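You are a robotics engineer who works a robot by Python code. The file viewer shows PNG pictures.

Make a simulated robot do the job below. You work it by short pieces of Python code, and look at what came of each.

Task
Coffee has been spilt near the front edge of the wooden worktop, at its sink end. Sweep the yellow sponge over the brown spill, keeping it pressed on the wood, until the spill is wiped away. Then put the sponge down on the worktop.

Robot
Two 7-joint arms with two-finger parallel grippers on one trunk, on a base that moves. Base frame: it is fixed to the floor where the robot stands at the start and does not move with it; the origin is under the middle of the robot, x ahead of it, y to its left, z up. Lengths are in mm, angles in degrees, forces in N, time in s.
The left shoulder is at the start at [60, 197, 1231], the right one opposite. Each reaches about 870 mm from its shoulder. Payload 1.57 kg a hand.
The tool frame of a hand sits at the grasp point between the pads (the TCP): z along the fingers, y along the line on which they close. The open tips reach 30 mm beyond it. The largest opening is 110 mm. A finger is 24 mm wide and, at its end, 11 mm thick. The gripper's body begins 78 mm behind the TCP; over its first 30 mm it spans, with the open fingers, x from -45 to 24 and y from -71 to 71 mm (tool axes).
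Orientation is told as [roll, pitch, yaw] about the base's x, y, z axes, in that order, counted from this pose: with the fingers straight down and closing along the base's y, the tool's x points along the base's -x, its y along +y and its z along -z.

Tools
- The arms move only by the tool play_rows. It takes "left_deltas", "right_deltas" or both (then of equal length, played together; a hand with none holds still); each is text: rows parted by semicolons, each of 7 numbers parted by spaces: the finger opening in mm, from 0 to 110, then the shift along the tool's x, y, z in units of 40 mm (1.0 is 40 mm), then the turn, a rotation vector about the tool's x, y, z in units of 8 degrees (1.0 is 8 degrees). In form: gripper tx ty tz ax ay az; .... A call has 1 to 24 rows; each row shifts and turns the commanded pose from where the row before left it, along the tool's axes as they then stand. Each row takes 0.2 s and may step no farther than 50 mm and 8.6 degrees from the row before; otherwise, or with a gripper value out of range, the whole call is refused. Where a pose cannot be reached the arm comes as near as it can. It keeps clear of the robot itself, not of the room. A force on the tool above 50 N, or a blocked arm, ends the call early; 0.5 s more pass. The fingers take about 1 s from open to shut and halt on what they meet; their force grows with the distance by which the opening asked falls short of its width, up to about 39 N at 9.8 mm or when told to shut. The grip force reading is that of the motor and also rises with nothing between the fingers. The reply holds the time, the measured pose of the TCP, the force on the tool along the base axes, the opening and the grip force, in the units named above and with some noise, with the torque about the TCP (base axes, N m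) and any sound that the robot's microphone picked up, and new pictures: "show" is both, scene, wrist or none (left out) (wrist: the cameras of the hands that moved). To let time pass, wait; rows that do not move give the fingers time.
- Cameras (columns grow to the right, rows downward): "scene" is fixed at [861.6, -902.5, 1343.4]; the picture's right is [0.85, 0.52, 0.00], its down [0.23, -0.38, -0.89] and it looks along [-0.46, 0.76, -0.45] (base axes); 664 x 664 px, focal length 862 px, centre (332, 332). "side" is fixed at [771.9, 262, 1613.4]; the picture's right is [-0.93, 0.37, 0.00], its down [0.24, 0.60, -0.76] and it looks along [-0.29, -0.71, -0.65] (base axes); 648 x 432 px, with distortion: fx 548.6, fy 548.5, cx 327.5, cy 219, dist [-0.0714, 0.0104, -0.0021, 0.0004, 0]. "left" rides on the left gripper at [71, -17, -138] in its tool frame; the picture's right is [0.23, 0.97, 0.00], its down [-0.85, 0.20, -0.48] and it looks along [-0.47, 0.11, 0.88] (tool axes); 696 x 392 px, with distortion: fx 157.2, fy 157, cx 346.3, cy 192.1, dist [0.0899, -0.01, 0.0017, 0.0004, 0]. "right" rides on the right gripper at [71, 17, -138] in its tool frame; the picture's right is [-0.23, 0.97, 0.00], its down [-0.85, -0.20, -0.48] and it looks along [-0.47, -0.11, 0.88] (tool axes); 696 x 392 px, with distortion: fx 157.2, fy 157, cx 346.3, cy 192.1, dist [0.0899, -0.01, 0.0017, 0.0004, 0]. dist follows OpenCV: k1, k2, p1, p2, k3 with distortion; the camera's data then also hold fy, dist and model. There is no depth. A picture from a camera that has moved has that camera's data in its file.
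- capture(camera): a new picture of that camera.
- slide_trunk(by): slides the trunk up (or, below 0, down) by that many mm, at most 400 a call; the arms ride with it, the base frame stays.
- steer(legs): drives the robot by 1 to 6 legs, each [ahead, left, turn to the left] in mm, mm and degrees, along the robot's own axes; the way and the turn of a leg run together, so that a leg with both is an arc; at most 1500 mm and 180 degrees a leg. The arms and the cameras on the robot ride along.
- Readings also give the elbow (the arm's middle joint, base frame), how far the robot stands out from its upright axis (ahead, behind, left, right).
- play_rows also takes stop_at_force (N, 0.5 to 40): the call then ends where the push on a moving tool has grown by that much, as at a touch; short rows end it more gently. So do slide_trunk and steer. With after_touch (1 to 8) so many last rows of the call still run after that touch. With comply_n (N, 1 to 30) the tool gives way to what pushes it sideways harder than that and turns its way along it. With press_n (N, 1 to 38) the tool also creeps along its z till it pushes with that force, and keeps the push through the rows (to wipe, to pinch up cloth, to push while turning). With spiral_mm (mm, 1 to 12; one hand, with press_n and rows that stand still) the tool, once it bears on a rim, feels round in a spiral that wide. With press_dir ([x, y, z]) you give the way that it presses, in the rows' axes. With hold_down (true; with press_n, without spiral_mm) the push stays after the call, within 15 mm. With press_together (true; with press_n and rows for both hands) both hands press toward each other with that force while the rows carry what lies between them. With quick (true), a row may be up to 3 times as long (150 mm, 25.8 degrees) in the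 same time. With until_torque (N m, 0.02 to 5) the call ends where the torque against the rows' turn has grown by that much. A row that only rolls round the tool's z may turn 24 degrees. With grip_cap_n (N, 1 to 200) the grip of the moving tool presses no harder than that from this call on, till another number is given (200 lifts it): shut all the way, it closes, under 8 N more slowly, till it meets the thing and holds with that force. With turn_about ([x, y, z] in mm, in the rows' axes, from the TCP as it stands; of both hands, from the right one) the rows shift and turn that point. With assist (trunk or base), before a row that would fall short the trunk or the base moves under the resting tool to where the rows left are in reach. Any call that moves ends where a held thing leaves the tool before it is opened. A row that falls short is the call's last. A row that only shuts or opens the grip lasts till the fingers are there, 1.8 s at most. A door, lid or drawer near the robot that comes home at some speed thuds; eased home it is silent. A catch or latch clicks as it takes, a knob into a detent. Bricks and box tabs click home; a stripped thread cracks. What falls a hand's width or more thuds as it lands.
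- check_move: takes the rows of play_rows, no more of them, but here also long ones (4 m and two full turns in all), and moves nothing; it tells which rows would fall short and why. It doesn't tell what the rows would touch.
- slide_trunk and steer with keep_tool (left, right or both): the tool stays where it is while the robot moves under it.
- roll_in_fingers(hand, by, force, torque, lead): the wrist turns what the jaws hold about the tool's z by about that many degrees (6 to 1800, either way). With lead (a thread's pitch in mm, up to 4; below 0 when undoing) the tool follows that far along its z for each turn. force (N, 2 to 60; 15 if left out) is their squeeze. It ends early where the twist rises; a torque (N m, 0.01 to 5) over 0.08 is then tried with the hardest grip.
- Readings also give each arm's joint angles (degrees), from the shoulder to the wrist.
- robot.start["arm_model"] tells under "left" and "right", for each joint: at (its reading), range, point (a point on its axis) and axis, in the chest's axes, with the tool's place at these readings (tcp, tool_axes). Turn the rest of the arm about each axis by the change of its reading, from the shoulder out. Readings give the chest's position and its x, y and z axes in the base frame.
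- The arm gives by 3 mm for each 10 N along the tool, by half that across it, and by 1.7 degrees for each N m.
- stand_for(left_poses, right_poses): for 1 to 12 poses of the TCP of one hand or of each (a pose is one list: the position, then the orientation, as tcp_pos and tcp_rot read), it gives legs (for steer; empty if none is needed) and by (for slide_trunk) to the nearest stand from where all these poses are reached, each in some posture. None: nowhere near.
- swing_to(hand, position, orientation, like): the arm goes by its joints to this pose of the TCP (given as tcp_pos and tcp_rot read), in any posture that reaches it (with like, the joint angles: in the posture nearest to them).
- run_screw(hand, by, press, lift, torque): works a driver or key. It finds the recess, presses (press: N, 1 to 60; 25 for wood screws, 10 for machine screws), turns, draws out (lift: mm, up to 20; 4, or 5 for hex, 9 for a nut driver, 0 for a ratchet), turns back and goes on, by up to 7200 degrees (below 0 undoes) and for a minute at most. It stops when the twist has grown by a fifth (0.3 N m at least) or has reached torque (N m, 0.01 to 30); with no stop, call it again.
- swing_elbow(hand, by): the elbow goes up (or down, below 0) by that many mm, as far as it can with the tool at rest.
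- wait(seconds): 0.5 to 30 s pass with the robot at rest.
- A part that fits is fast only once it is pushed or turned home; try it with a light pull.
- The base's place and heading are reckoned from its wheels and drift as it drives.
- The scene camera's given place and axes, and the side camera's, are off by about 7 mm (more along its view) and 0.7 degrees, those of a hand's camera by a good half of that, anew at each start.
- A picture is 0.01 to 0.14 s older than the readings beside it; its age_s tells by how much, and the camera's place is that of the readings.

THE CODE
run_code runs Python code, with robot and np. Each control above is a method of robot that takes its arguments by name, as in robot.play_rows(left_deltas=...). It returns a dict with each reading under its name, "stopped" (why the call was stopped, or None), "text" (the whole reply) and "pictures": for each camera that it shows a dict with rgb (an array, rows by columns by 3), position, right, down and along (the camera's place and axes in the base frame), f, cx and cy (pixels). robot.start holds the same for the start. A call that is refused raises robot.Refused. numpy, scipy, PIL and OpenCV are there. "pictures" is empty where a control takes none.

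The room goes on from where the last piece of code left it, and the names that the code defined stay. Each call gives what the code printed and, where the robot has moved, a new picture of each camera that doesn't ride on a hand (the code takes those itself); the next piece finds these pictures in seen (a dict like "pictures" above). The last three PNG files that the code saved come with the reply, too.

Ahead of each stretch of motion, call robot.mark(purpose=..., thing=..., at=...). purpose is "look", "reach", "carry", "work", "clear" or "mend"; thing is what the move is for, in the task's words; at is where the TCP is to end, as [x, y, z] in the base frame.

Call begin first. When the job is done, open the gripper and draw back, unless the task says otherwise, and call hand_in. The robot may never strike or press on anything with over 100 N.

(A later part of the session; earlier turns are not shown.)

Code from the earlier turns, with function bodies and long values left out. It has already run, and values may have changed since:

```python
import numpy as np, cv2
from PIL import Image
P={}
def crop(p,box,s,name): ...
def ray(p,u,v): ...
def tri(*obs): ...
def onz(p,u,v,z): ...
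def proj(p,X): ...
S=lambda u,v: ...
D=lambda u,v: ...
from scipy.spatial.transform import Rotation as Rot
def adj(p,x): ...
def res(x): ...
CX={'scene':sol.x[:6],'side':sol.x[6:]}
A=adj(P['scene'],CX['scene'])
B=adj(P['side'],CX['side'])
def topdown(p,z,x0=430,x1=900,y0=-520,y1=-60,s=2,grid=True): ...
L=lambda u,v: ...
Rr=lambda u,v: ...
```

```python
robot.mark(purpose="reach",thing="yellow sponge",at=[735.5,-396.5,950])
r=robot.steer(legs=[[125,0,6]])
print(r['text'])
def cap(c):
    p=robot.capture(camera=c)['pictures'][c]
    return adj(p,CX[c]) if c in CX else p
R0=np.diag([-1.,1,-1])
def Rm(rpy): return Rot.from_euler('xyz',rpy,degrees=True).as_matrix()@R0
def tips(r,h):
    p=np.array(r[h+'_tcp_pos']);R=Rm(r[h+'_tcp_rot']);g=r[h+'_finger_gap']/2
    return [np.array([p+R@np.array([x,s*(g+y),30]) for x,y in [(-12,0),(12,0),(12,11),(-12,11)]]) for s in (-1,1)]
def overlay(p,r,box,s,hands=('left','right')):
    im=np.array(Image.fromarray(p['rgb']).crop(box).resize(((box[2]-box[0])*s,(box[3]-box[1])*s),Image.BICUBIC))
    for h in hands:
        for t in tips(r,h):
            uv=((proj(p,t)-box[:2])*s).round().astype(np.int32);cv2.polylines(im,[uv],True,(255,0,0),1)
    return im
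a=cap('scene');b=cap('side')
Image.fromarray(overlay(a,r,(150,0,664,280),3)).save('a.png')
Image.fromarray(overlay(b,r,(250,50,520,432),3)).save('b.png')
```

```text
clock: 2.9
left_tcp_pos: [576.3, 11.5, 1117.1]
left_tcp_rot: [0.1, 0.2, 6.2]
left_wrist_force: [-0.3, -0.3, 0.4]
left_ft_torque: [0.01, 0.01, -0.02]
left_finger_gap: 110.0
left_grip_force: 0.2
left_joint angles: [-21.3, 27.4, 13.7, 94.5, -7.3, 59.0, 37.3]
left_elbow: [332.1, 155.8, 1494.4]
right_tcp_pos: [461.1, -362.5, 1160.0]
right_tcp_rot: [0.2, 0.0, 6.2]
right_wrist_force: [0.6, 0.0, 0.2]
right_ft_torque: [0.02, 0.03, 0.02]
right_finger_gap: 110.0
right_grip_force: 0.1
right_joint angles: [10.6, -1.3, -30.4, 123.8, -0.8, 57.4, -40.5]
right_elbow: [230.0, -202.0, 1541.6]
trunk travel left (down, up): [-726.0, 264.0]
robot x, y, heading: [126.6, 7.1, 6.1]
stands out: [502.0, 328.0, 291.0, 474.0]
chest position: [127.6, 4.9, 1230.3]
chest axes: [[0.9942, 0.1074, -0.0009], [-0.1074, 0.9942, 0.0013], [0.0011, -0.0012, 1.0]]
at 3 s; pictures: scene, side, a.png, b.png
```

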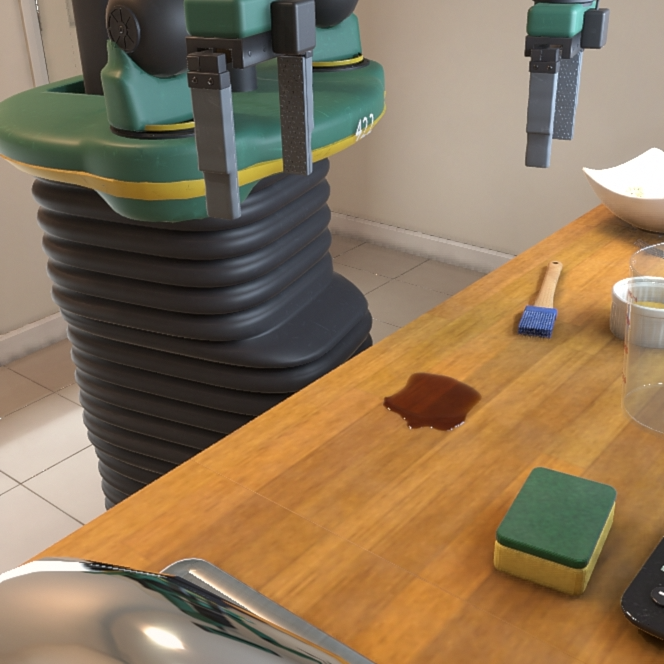

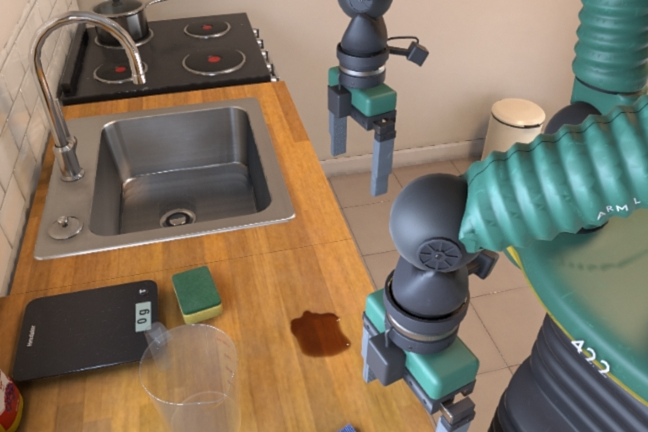

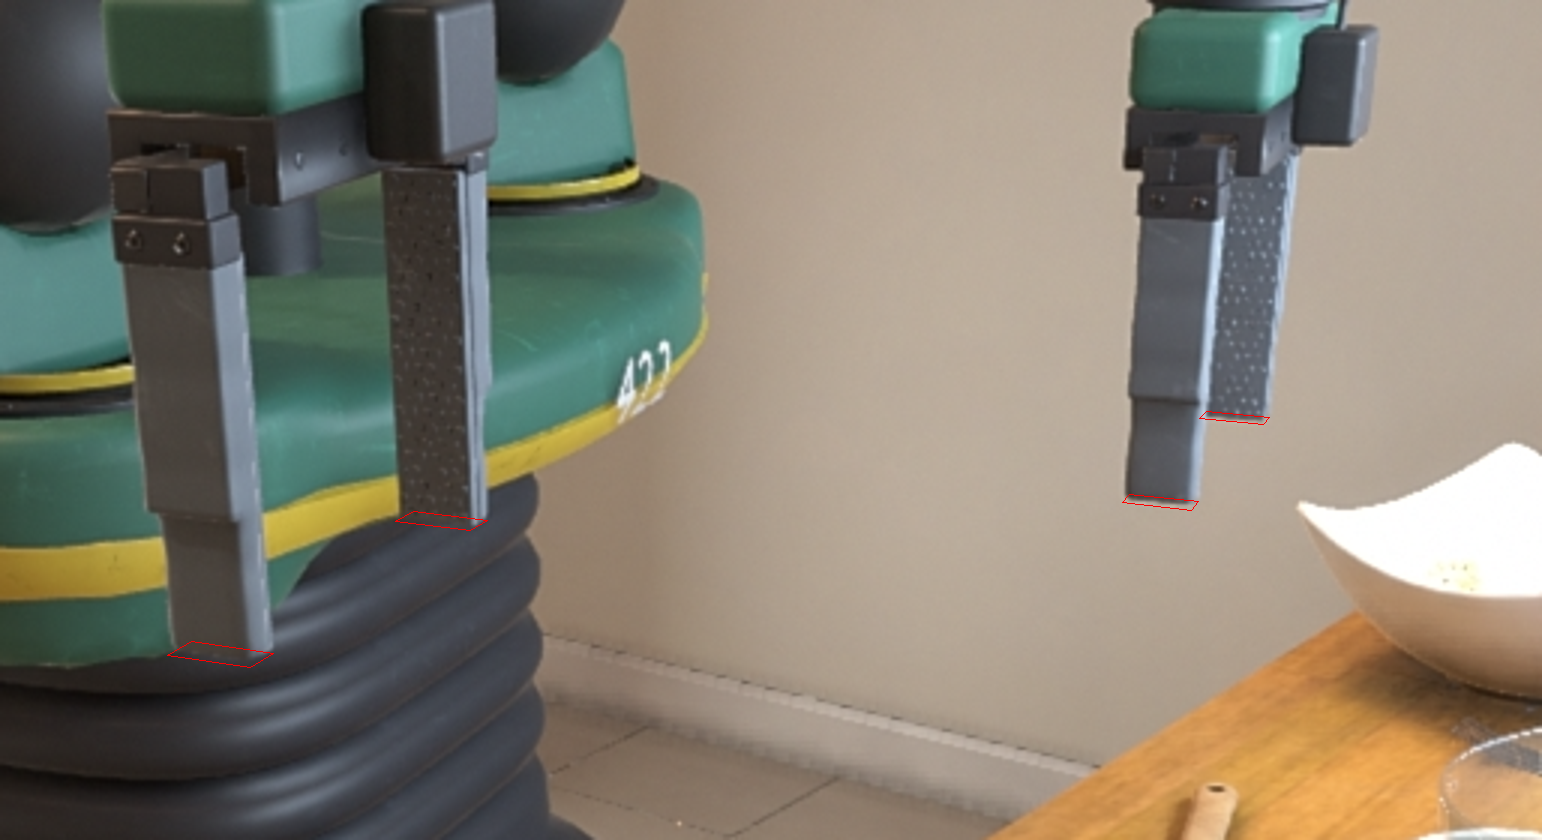

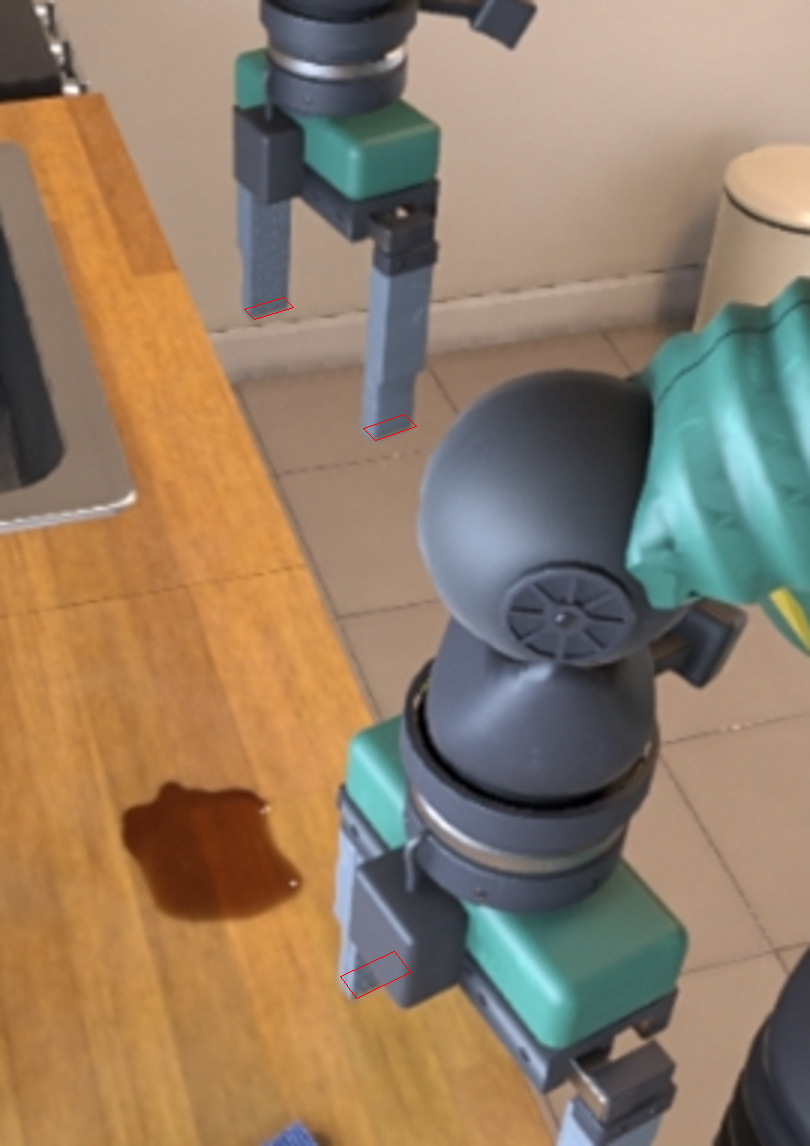

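```python
def rows_from(p0,R_0,path):
    out=[];p=np.array(p0,float);R=R_0
    for q,Q,g in path:
        d=R.T@(np.array(q)-p)/40; w=np.degrees(Rot.from_matrix(R.T@Q).as_rotvec())/8
        out.append(' '.join(['%.1f'%g]+['%.4f'%v for v in list(d)+list(w)]));p=np.array(q,float);R=Q
    return '; '.join(out)
def ease(n,ramp=0.25):
    t=(np.arange(n)+0.5)/n;v=np.minimum(1,np.minimum(t,1-t)/ramp);return np.cumsum(v)/v.sum()
def bez(C,s):
    C=[np.array(c,float) for c in C];T=np.linspace(0,1,400)[:,None];Q=C
    while len(Q)>1: Q=[(1-T)*a+T*b for a,b in zip(Q[:-1],Q[1:])]
    Q=Q[0];l=np.r_[0,np.cumsum(np.linalg.norm(np.diff(Q,axis=0),axis=1))];l/=l[-1]
    return np.stack([np.interp(s,l,Q[:,i]) for i in range(3)],1)
def slerp(Ra,Rb,s): return Ra@Rot.from_rotvec(s*Rot.from_matrix(Ra.T@Rb).as_rotvec()).as_matrix()
p0=np.array(r['right_tcp_pos']);Ra=Rm(r['right_tcp_rot']);RG=Rm([0,0,92.3])
pre=np.array([735,-396.5,995])
n=15;s=ease(n)
pts=bez([p0,[700,-396,1130],[735,-396.5,1060],pre],s)
sr=np.r_[ease(n-1,0.2),1]
path=[(pts[i],slerp(Ra,RG,sr[i]),110 if i<3 else 88) for i in range(n)]
rows=rows_from(p0,Ra,path)
chk=rows_from(p0,Ra,path+[([735,-396.5,950],RG,88),([700,-390,985],RG,65),([590,-370,950],RG,65),([595,-190,950],RG,65),([545,-190,950],RG,65),([540,-360,950],RG,65)])
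print(robot.check_move(right_deltas=chk)['text'])
```

```text
every row is in reach
at 3 s; pictures: scene, side
```

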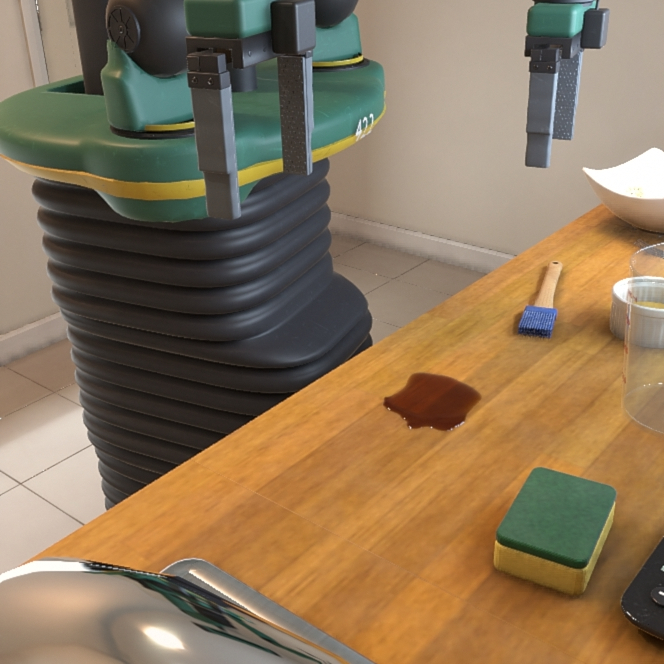

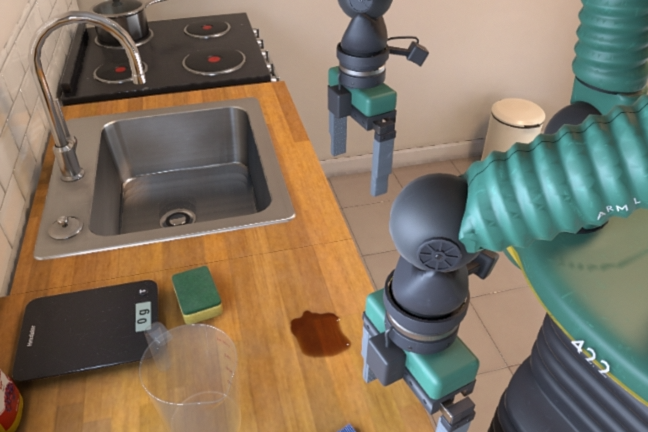

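```python
robot.mark(purpose="reach",thing="yellow sponge",at=[735,-396.5,951])
r=robot.play_rows(right_deltas=rows)
print(r['text'])
a=cap('scene');b=cap('side');w=cap('right')
def sponge_box(c,yaw,z):
    R=Rot.from_euler('z',yaw,degrees=True).as_matrix()
    return np.array([np.r_[c[:2],z]+R@np.array([x,y,0]) for x,y in [(-32.5,-46),(32.5,-46),(32.5,46),(-32.5,46)]])
r2=dict(r);r2['right_tcp_pos']=np.r_[r['right_tcp_pos'][:2],943.5+30]
def ov2(p,box,s):
    im=overlay(p,r,box,s,('right',))
    for t in tips(r2,'right')+[sponge_box([735.5,-396.5],2.3,943.5)]:
        uv=((proj(p,t)-box[:2])*s).round().astype(np.int32);cv2.polylines(im,[uv],True,(0,255,255),1)
    return Image.fromarray(im)
ov2(a,(444,380,664,620),4).save('a.png');ov2(b,(120,190,270,350),6).save('b.png');ov2(w,(226,100,466,280),5).save('c.png')
```

```text
clock: 7.0
left_tcp_pos: [577.4, 12.1, 1116.8]
left_tcp_rot: [0.1, 0.2, 6.2]
left_wrist_force: [-0.2, 0.7, -0.9]
left_ft_torque: [-0.01, 0.01, 0.02]
left_finger_gap: 110.0
left_grip_force: 0.0
left_joint angles: [-21.3, 27.2, 13.7, 94.8, -7.3, 58.9, 37.3]
left_elbow: [331.5, 158.1, 1489.4]
right_tcp_pos: [733.1, -395.3, 997.3]
right_tcp_rot: [0.1, -0.1, 92.3]
right_wrist_force: [-0.8, 0.4, 0.6]
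right_ft_torque: [-0.02, -0.01, 0.01]
right_finger_gap: 87.8
right_grip_force: 0.1
right_joint angles: [24.3, 57.4, -7.1, 63.3, 7.0, 59.7, -117.8]
right_elbow: [471.8, -271.7, 1368.9]
right joints allow a turn about the tool's z of: [310.0, -80.0]
trunk travel left (down, up): [-726.0, 264.0]
robot x, y, heading: [126.5, 7.0, 6.1]
stands out: [622.0, 327.0, 291.0, 559.0]
chest position: [129.0, 4.3, 1229.6]
chest axes: [[0.9942, 0.1074, -0.0025], [-0.1074, 0.9942, 0.0017], [0.0027, -0.0014, 1.0]]
at 7 s; pictures: scene, side, a.png, b.png, c.png
```

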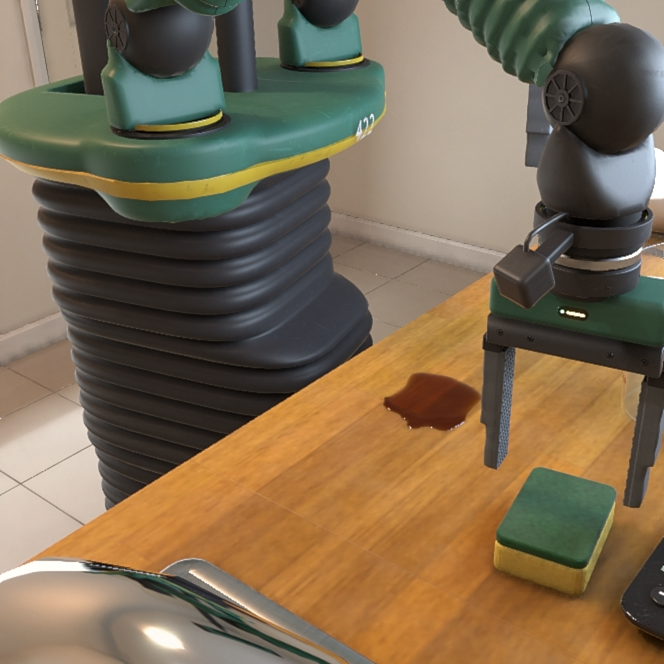

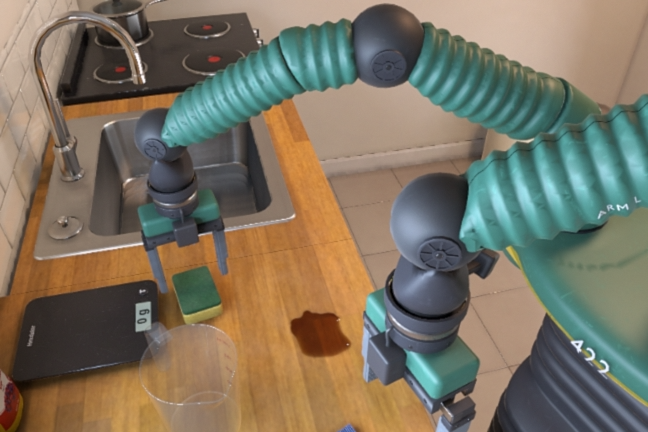

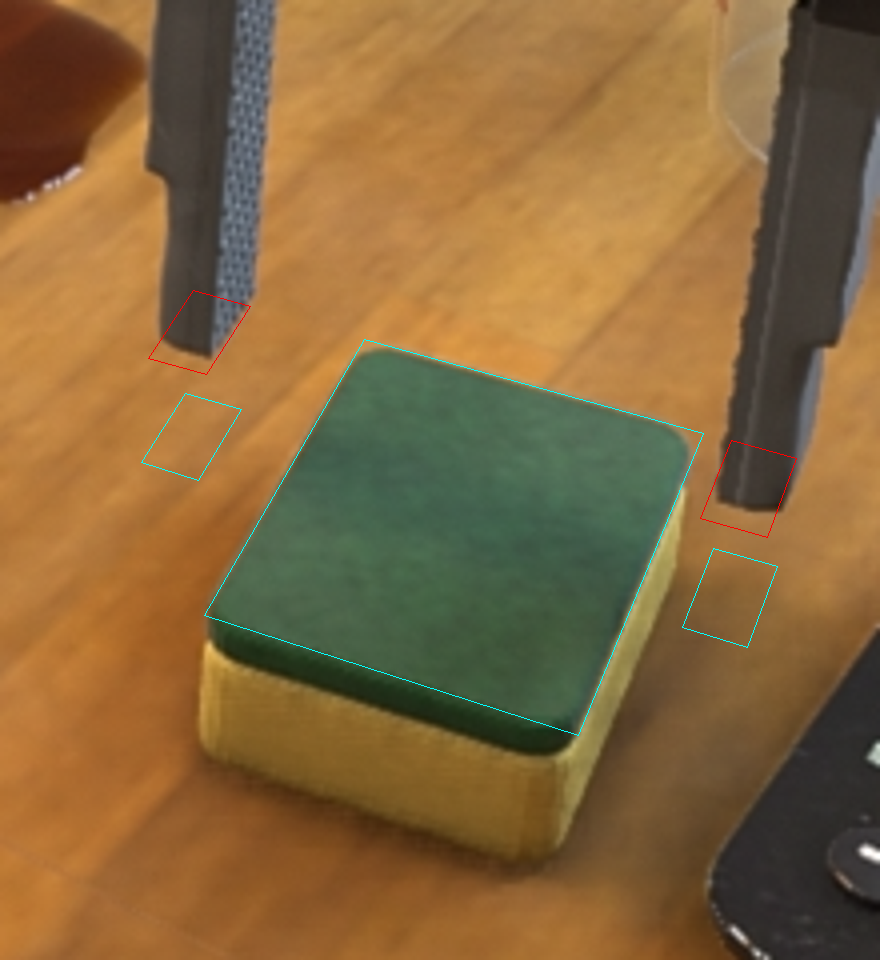

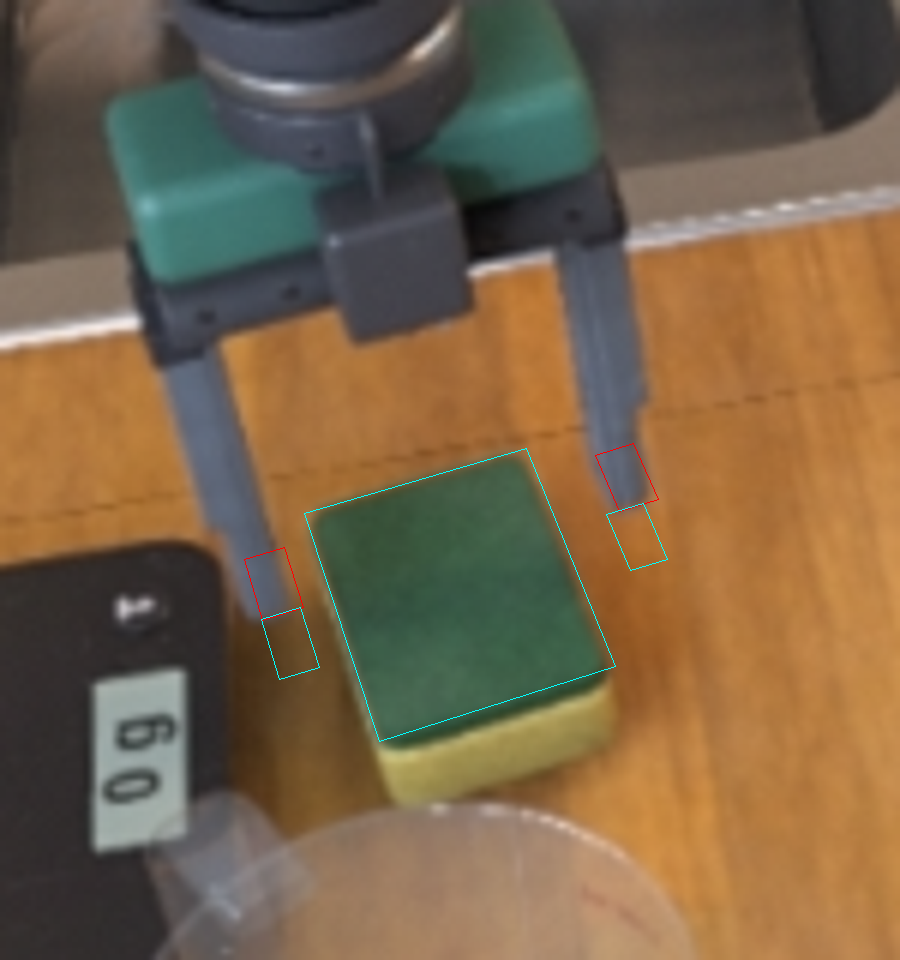

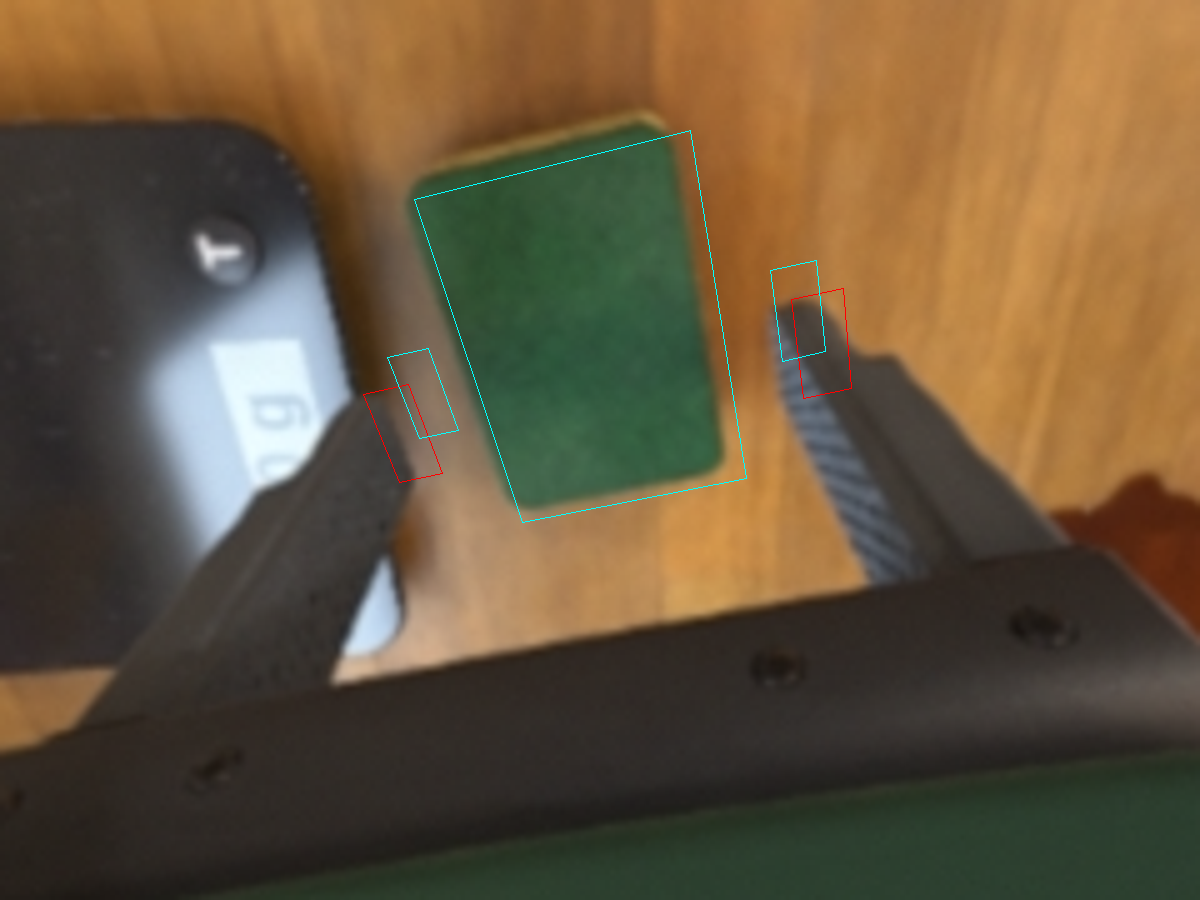

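```python
p0=np.array(r['right_tcp_pos']);G=np.array([734,-399.5,951])
robot.mark(purpose="reach",thing="yellow sponge",at=G.tolist())
path=[(p0+(G-p0)*s,RG,88) for s in (0.2,0.55,0.85,1)]+[(G,RG,50)]
r=robot.play_rows(right_deltas=rows_from(p0,RG,path),grip_cap_n=28)
print(r['text'])
a=cap('scene');b=cap('side');w=cap('right')
crop(a,(444,400,664,620),4,'a.png');crop(b,(120,190,270,350),5,'b.png');crop(w,(226,80,466,280),4,'c.png')
```

```text
clock: 9.7
left_tcp_pos: [577.3, 12.2, 1116.9]
left_tcp_rot: [0.1, 0.2, 6.2]
left_wrist_force: [0.3, -0.8, 0.5]
left_ft_torque: [-0.04, -0.01, 0.02]
left_finger_gap: 110.0
left_grip_force: 0.0
left_joint angles: [-21.3, 27.2, 13.7, 94.8, -7.3, 58.9, 37.3]
left_elbow: [331.5, 158.1, 1489.4]
right_tcp_pos: [734.4, -400.4, 952.4]
right_tcp_rot: [0.2, -0.1, 92.2]
right_wrist_force: [0.3, 0.1, 1.8]
right_ft_torque: [-0.01, 0.0, 0.0]
right_finger_gap: 51.5
right_grip_force: 6.2
right_joint angles: [25.1, 62.7, -6.5, 61.8, 6.8, 56.0, -118.0]
right_elbow: [482.1, -283.4, 1341.4]
right joints allow a turn about the tool's z of: [310.0, -70.0]
trunk travel left (down, up): [-726.0, 264.0]
robot x, y, heading: [126.5, 7.0, 6.1]
stands out: [619.0, 327.0, 291.0, 564.0]
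chest position: [128.8, 4.4, 1229.7]
chest axes: [[0.9942, 0.1074, -0.0024], [-0.1074, 0.9942, 0.0016], [0.0026, -0.0013, 1.0]]
at 10 s; pictures: scene, side, a.png, b.png, c.png
```

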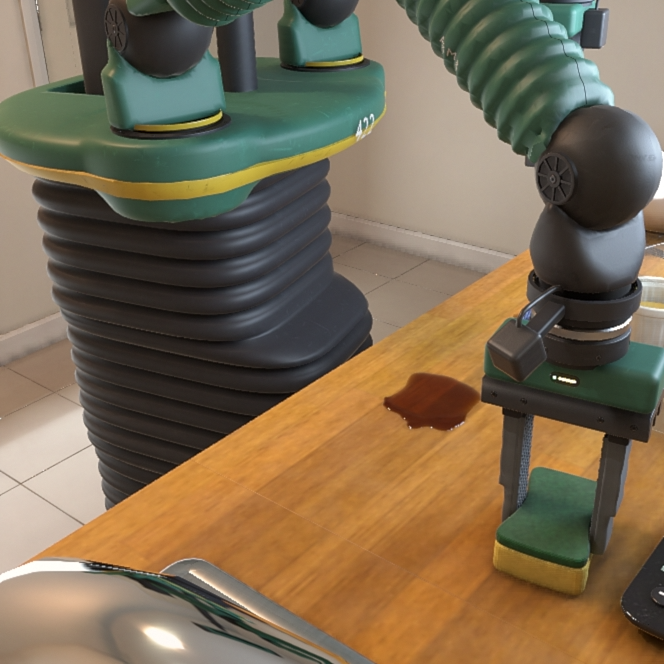

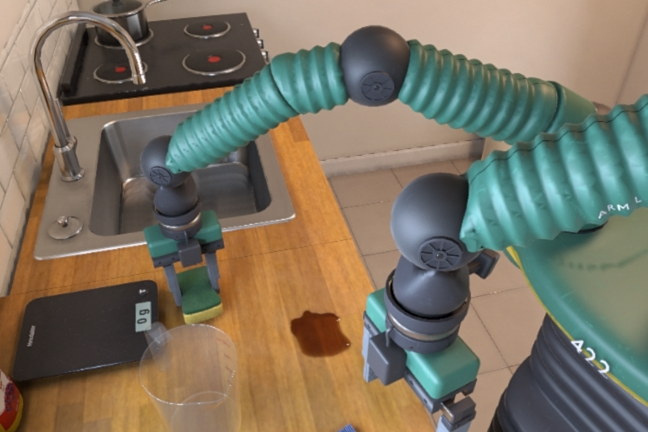

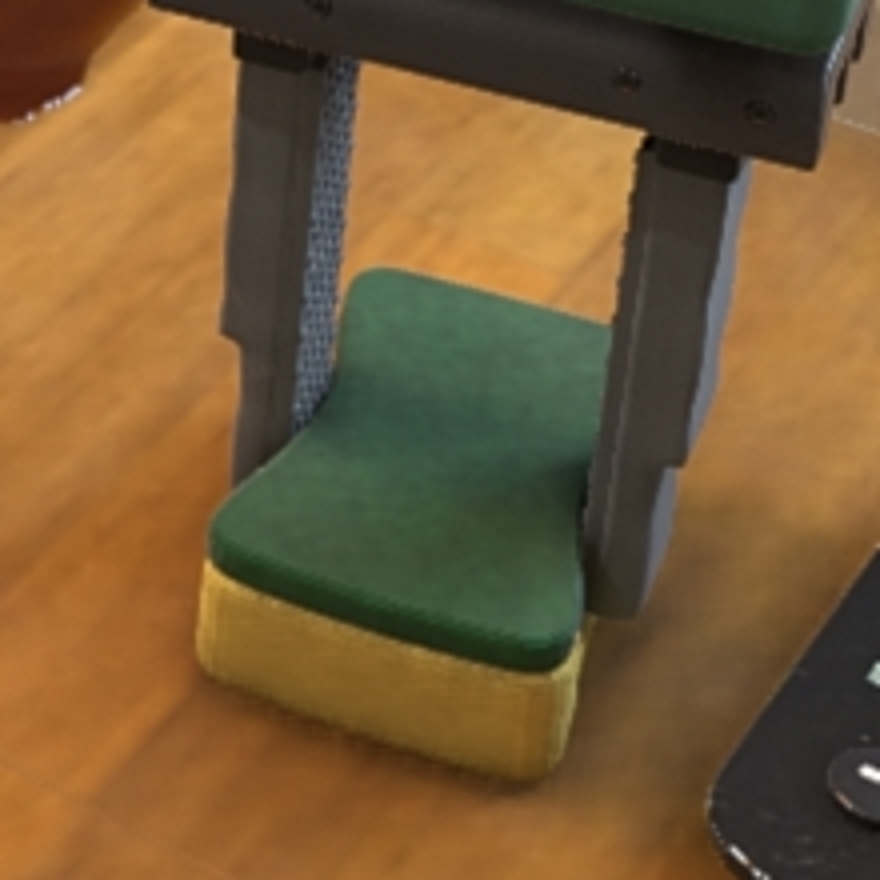

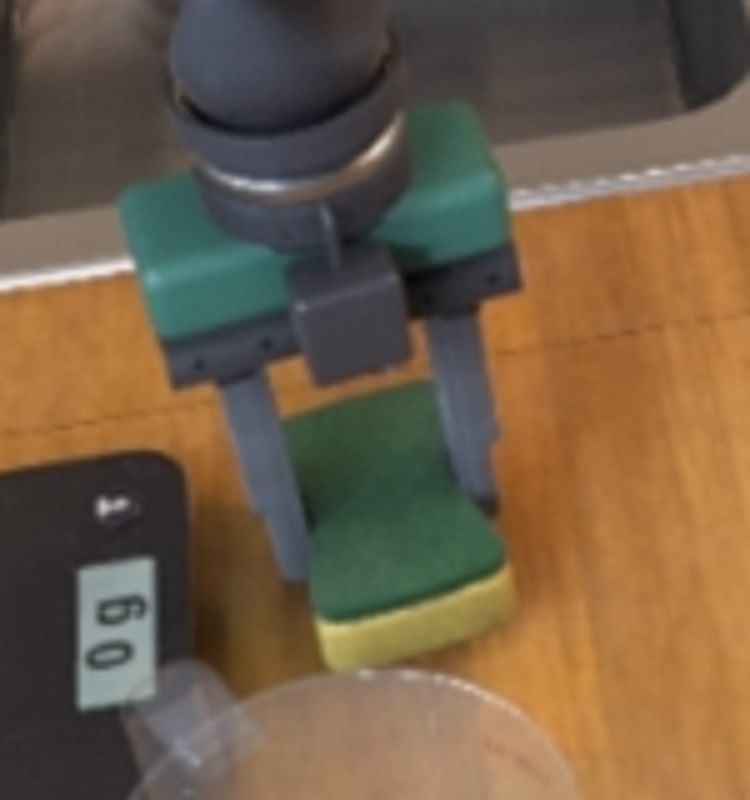

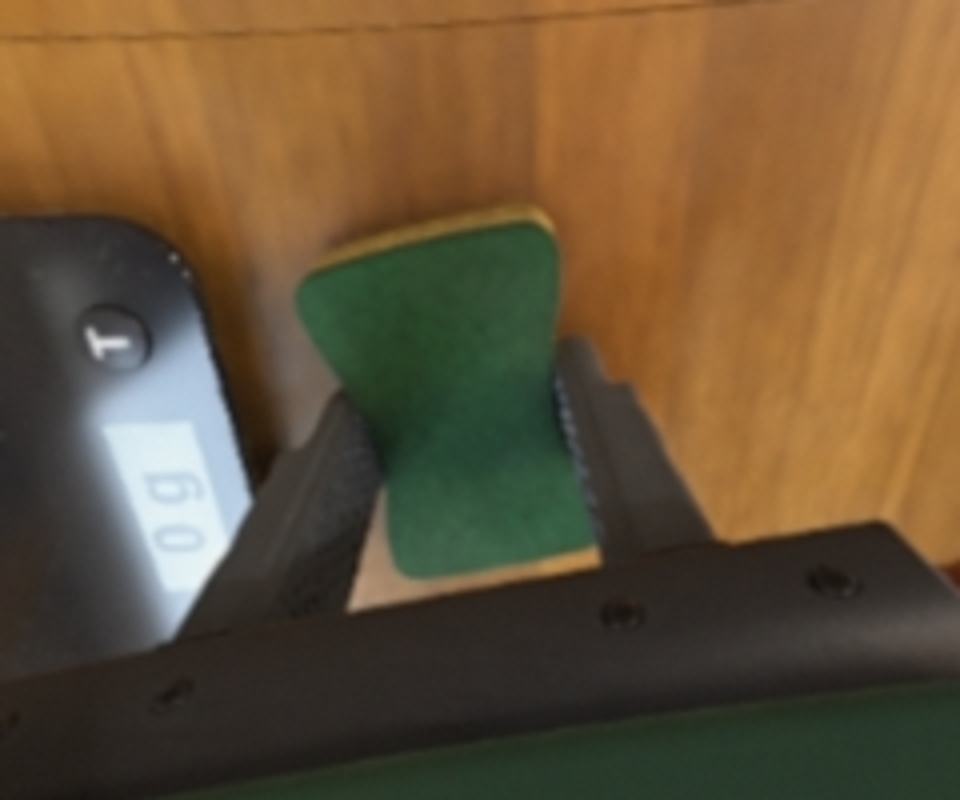

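```python
p0=np.array(r['right_tcp_pos']);W0=np.array([547,-372,955.5]);g=36
robot.mark(purpose="carry",thing="yellow sponge",at=W0.tolist())
pts=bez([p0,p0+[0,0,55],W0+[0,0,55],W0],ease(10,0.35))
r=robot.play_rows(right_deltas=rows_from(p0,RG,[(q,RG,g) for q in pts]))
def show(r): print('\n'.join(l for l in r['text'].split('\n') if not l.startswith(('left','chest','stands','trunk','robot x'))),'\nstopped',r['stopped'])
show(r)
a=cap('scene');b=cap('side');w=cap('right')
crop(a,(244,320,504,540),4,'a.png');crop(b,(240,200,390,380),5,'b.png');crop(w,(226,80,466,280),4,'c.png')
```

```text
clock: 12.7
right_tcp_pos: [546.5, -372.2, 953.7]
right_tcp_rot: [0.2, 0.0, 92.2]
right_wrist_force: [-0.7, -0.2, 1.8]
right_ft_torque: [0.02, 0.0, 0.04]
right_finger_gap: 39.0
right_grip_force: 8.7
right_joint angles: [28.6, 37.1, -7.5, 116.2, 9.4, 27.2, -129.0]
right_elbow: [404.6, -271.1, 1457.6]
right joints allow a turn about the tool's z of: [350.0, -100.0] 
stopped None
at 13 s; pictures: scene, side, a.png, b.png, c.png
```

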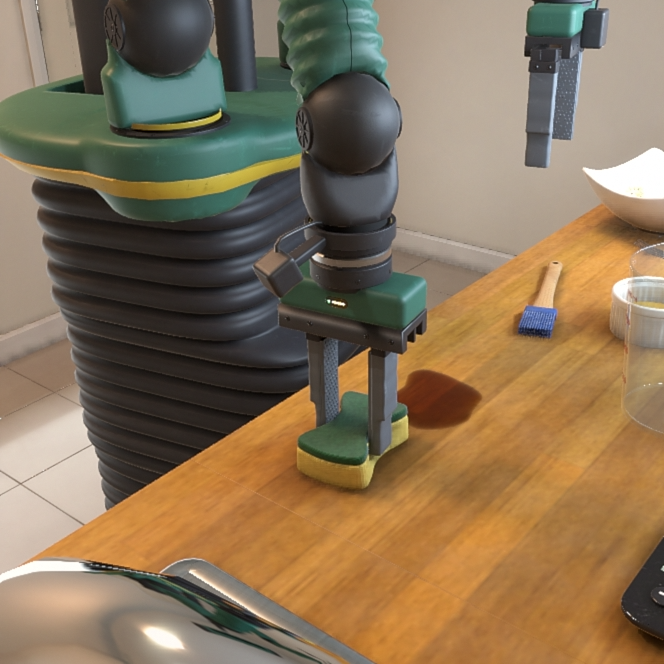

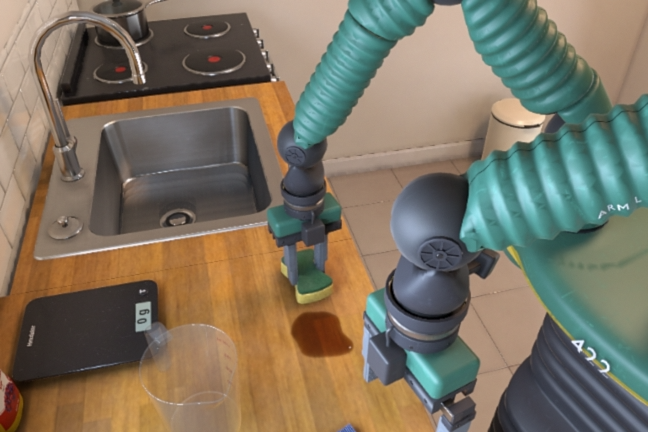

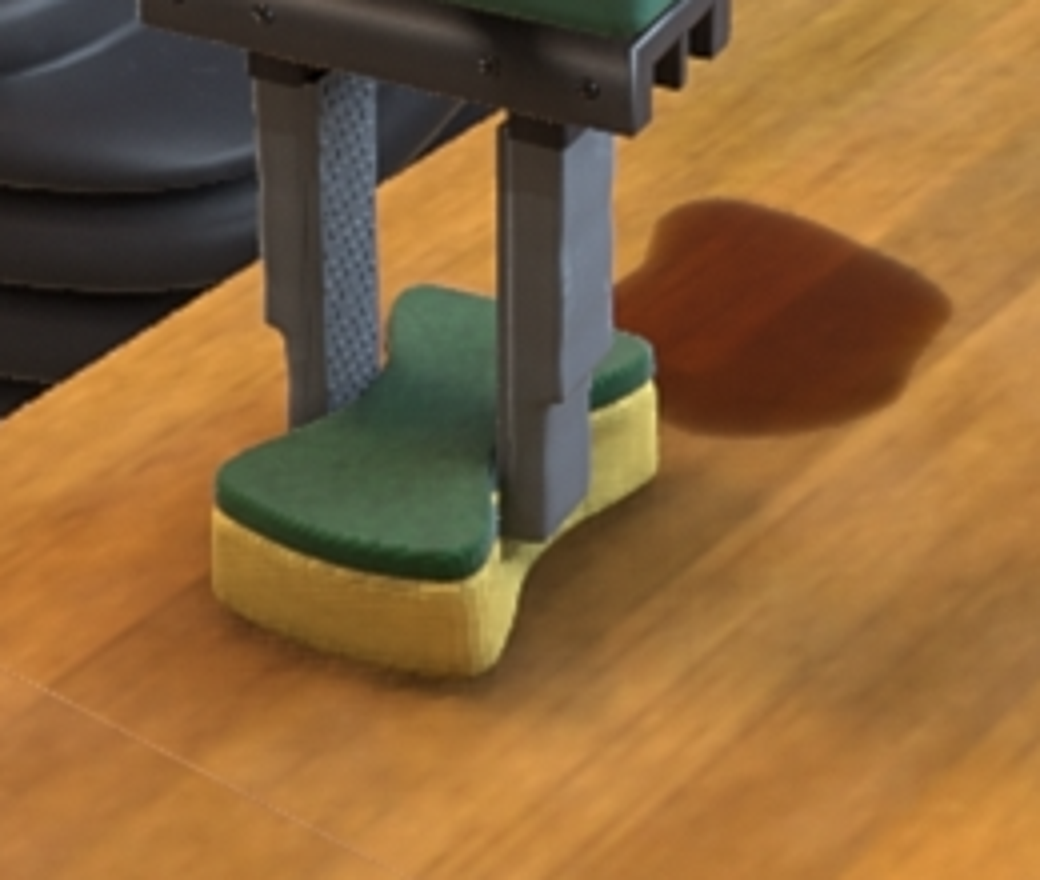

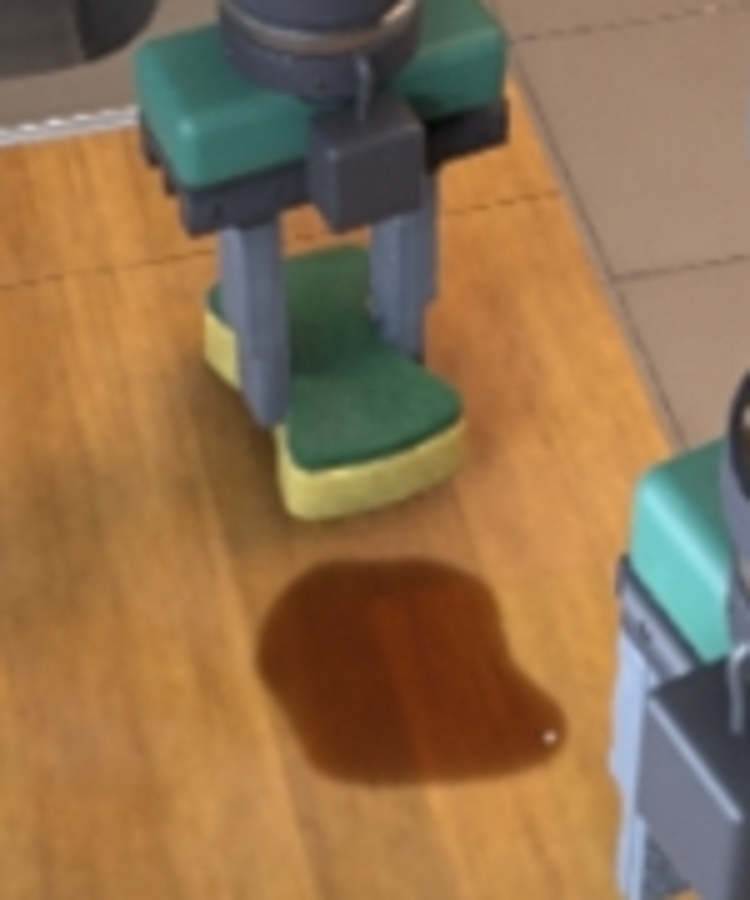

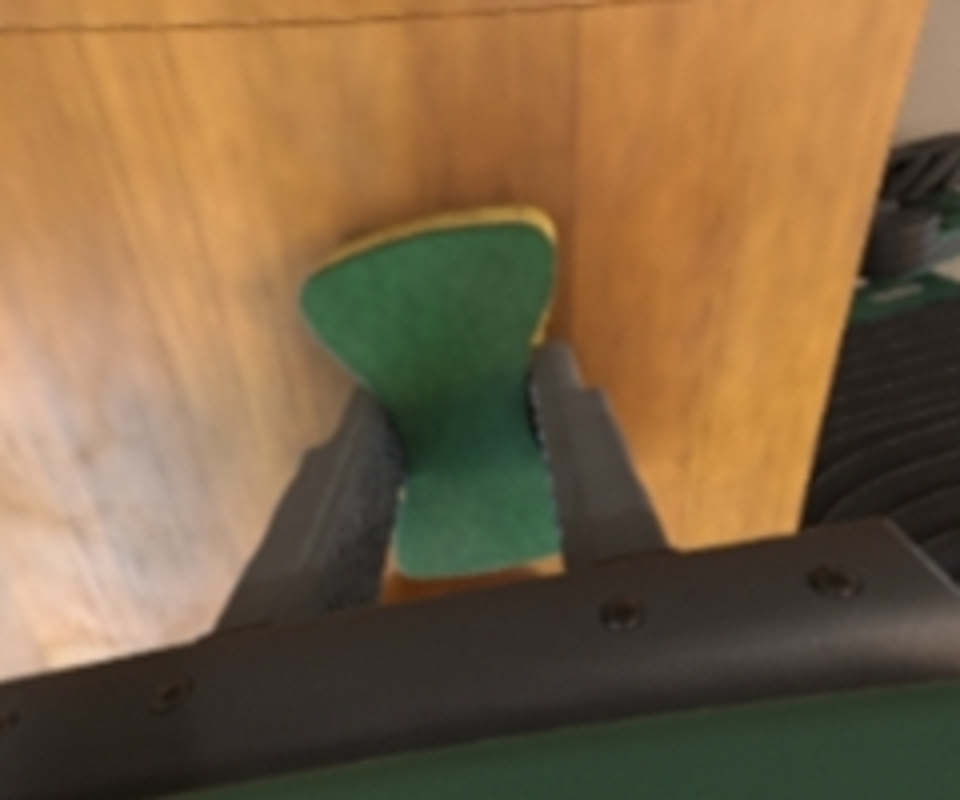

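```python
Image.fromarray(np.hstack([topdown(a,910,440,700,-420,-140,3),topdown(b,910,440,700,-420,-140,3)])).save('a.png')
```

```text
at 13 s; pictures: a.png
```

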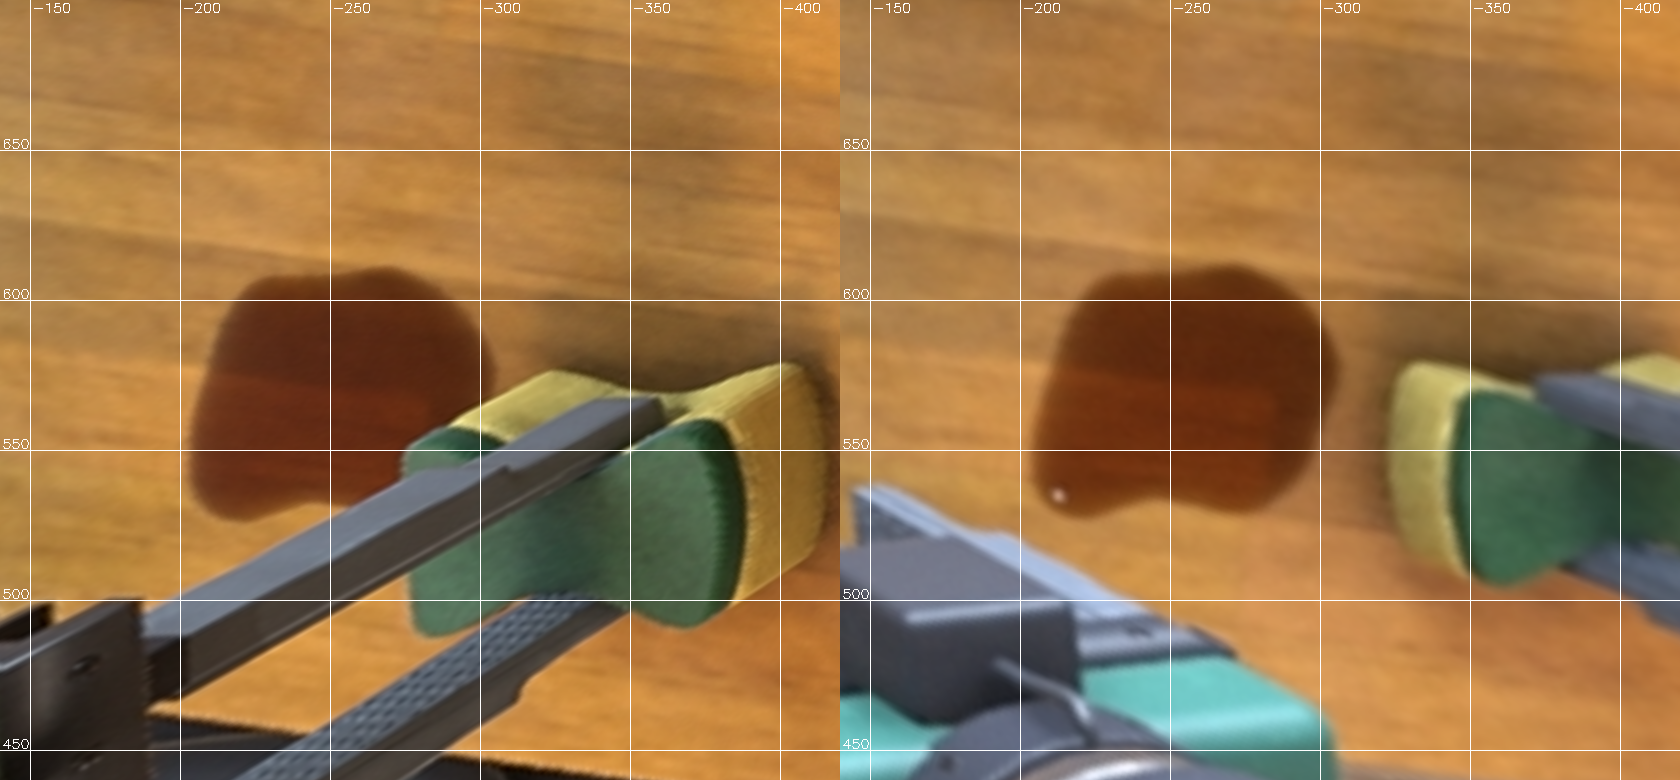

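```python
def poly(pts,s,sm=14):
    pts=np.array(pts,float);l=np.r_[0,np.cumsum(np.linalg.norm(np.diff(pts,axis=0),axis=1))]
    t=np.linspace(0,l[-1],int(l[-1])+1);Q=np.stack([np.interp(t,l,pts[:,i]) for i in range(3)],1)
    k=np.ones(2*sm+1)/(2*sm+1)
    Q=np.stack([np.convolve(np.pad(Q[:,i],sm,'reflect',reflect_type='odd'),k,'valid') for i in range(3)],1)
    l=np.r_[0,np.cumsum(np.linalg.norm(np.diff(Q,axis=0),axis=1))];l/=l[-1]
    return np.stack([np.interp(s,l,Q[:,i]) for i in range(3)],1)
p0=np.array(r['right_tcp_pos']);z=p0[2]
pts=[p0]*3+list(poly([p0,[547,-192,z],[588,-192,z],[588,-362,z]],ease(21,0.08)))
robot.mark(purpose="work",thing="brown spill",at=[588,-362,949])
r=robot.play_rows(right_deltas=rows_from(p0,RG,[(q,RG,g) for q in pts]),press_n=5)
show(r)
a=cap('scene');b=cap('side');w=cap('right')
Image.fromarray(np.hstack([topdown(a,910,440,700,-420,-100,3,False),topdown(b,910,440,700,-420,-100,3,False)])).save('a.png')
crop(a,(284,320,544,540),4,'b.png');crop(w,(226,80,466,280),4,'c.png')
```

```text
clock: 17.9
right_tcp_pos: [590.1, -360.4, 950.8]
right_tcp_rot: [0.3, -0.2, 92.2]
right_wrist_force: [0.7, 2.5, 4.2]
right_ft_torque: [0.09, 0.01, -0.02]
right_finger_gap: 38.1
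right_grip_force: 9.6
right_joint angles: [27.3, 41.2, -4.7, 108.1, 6.2, 31.2, -122.2]
right_elbow: [423.6, -267.1, 1441.5]
right joints allow a turn about the tool's z of: [340.0, -100.0] 
stopped None
at 18 s; pictures: scene, side, a.png, b.png, c.png
```

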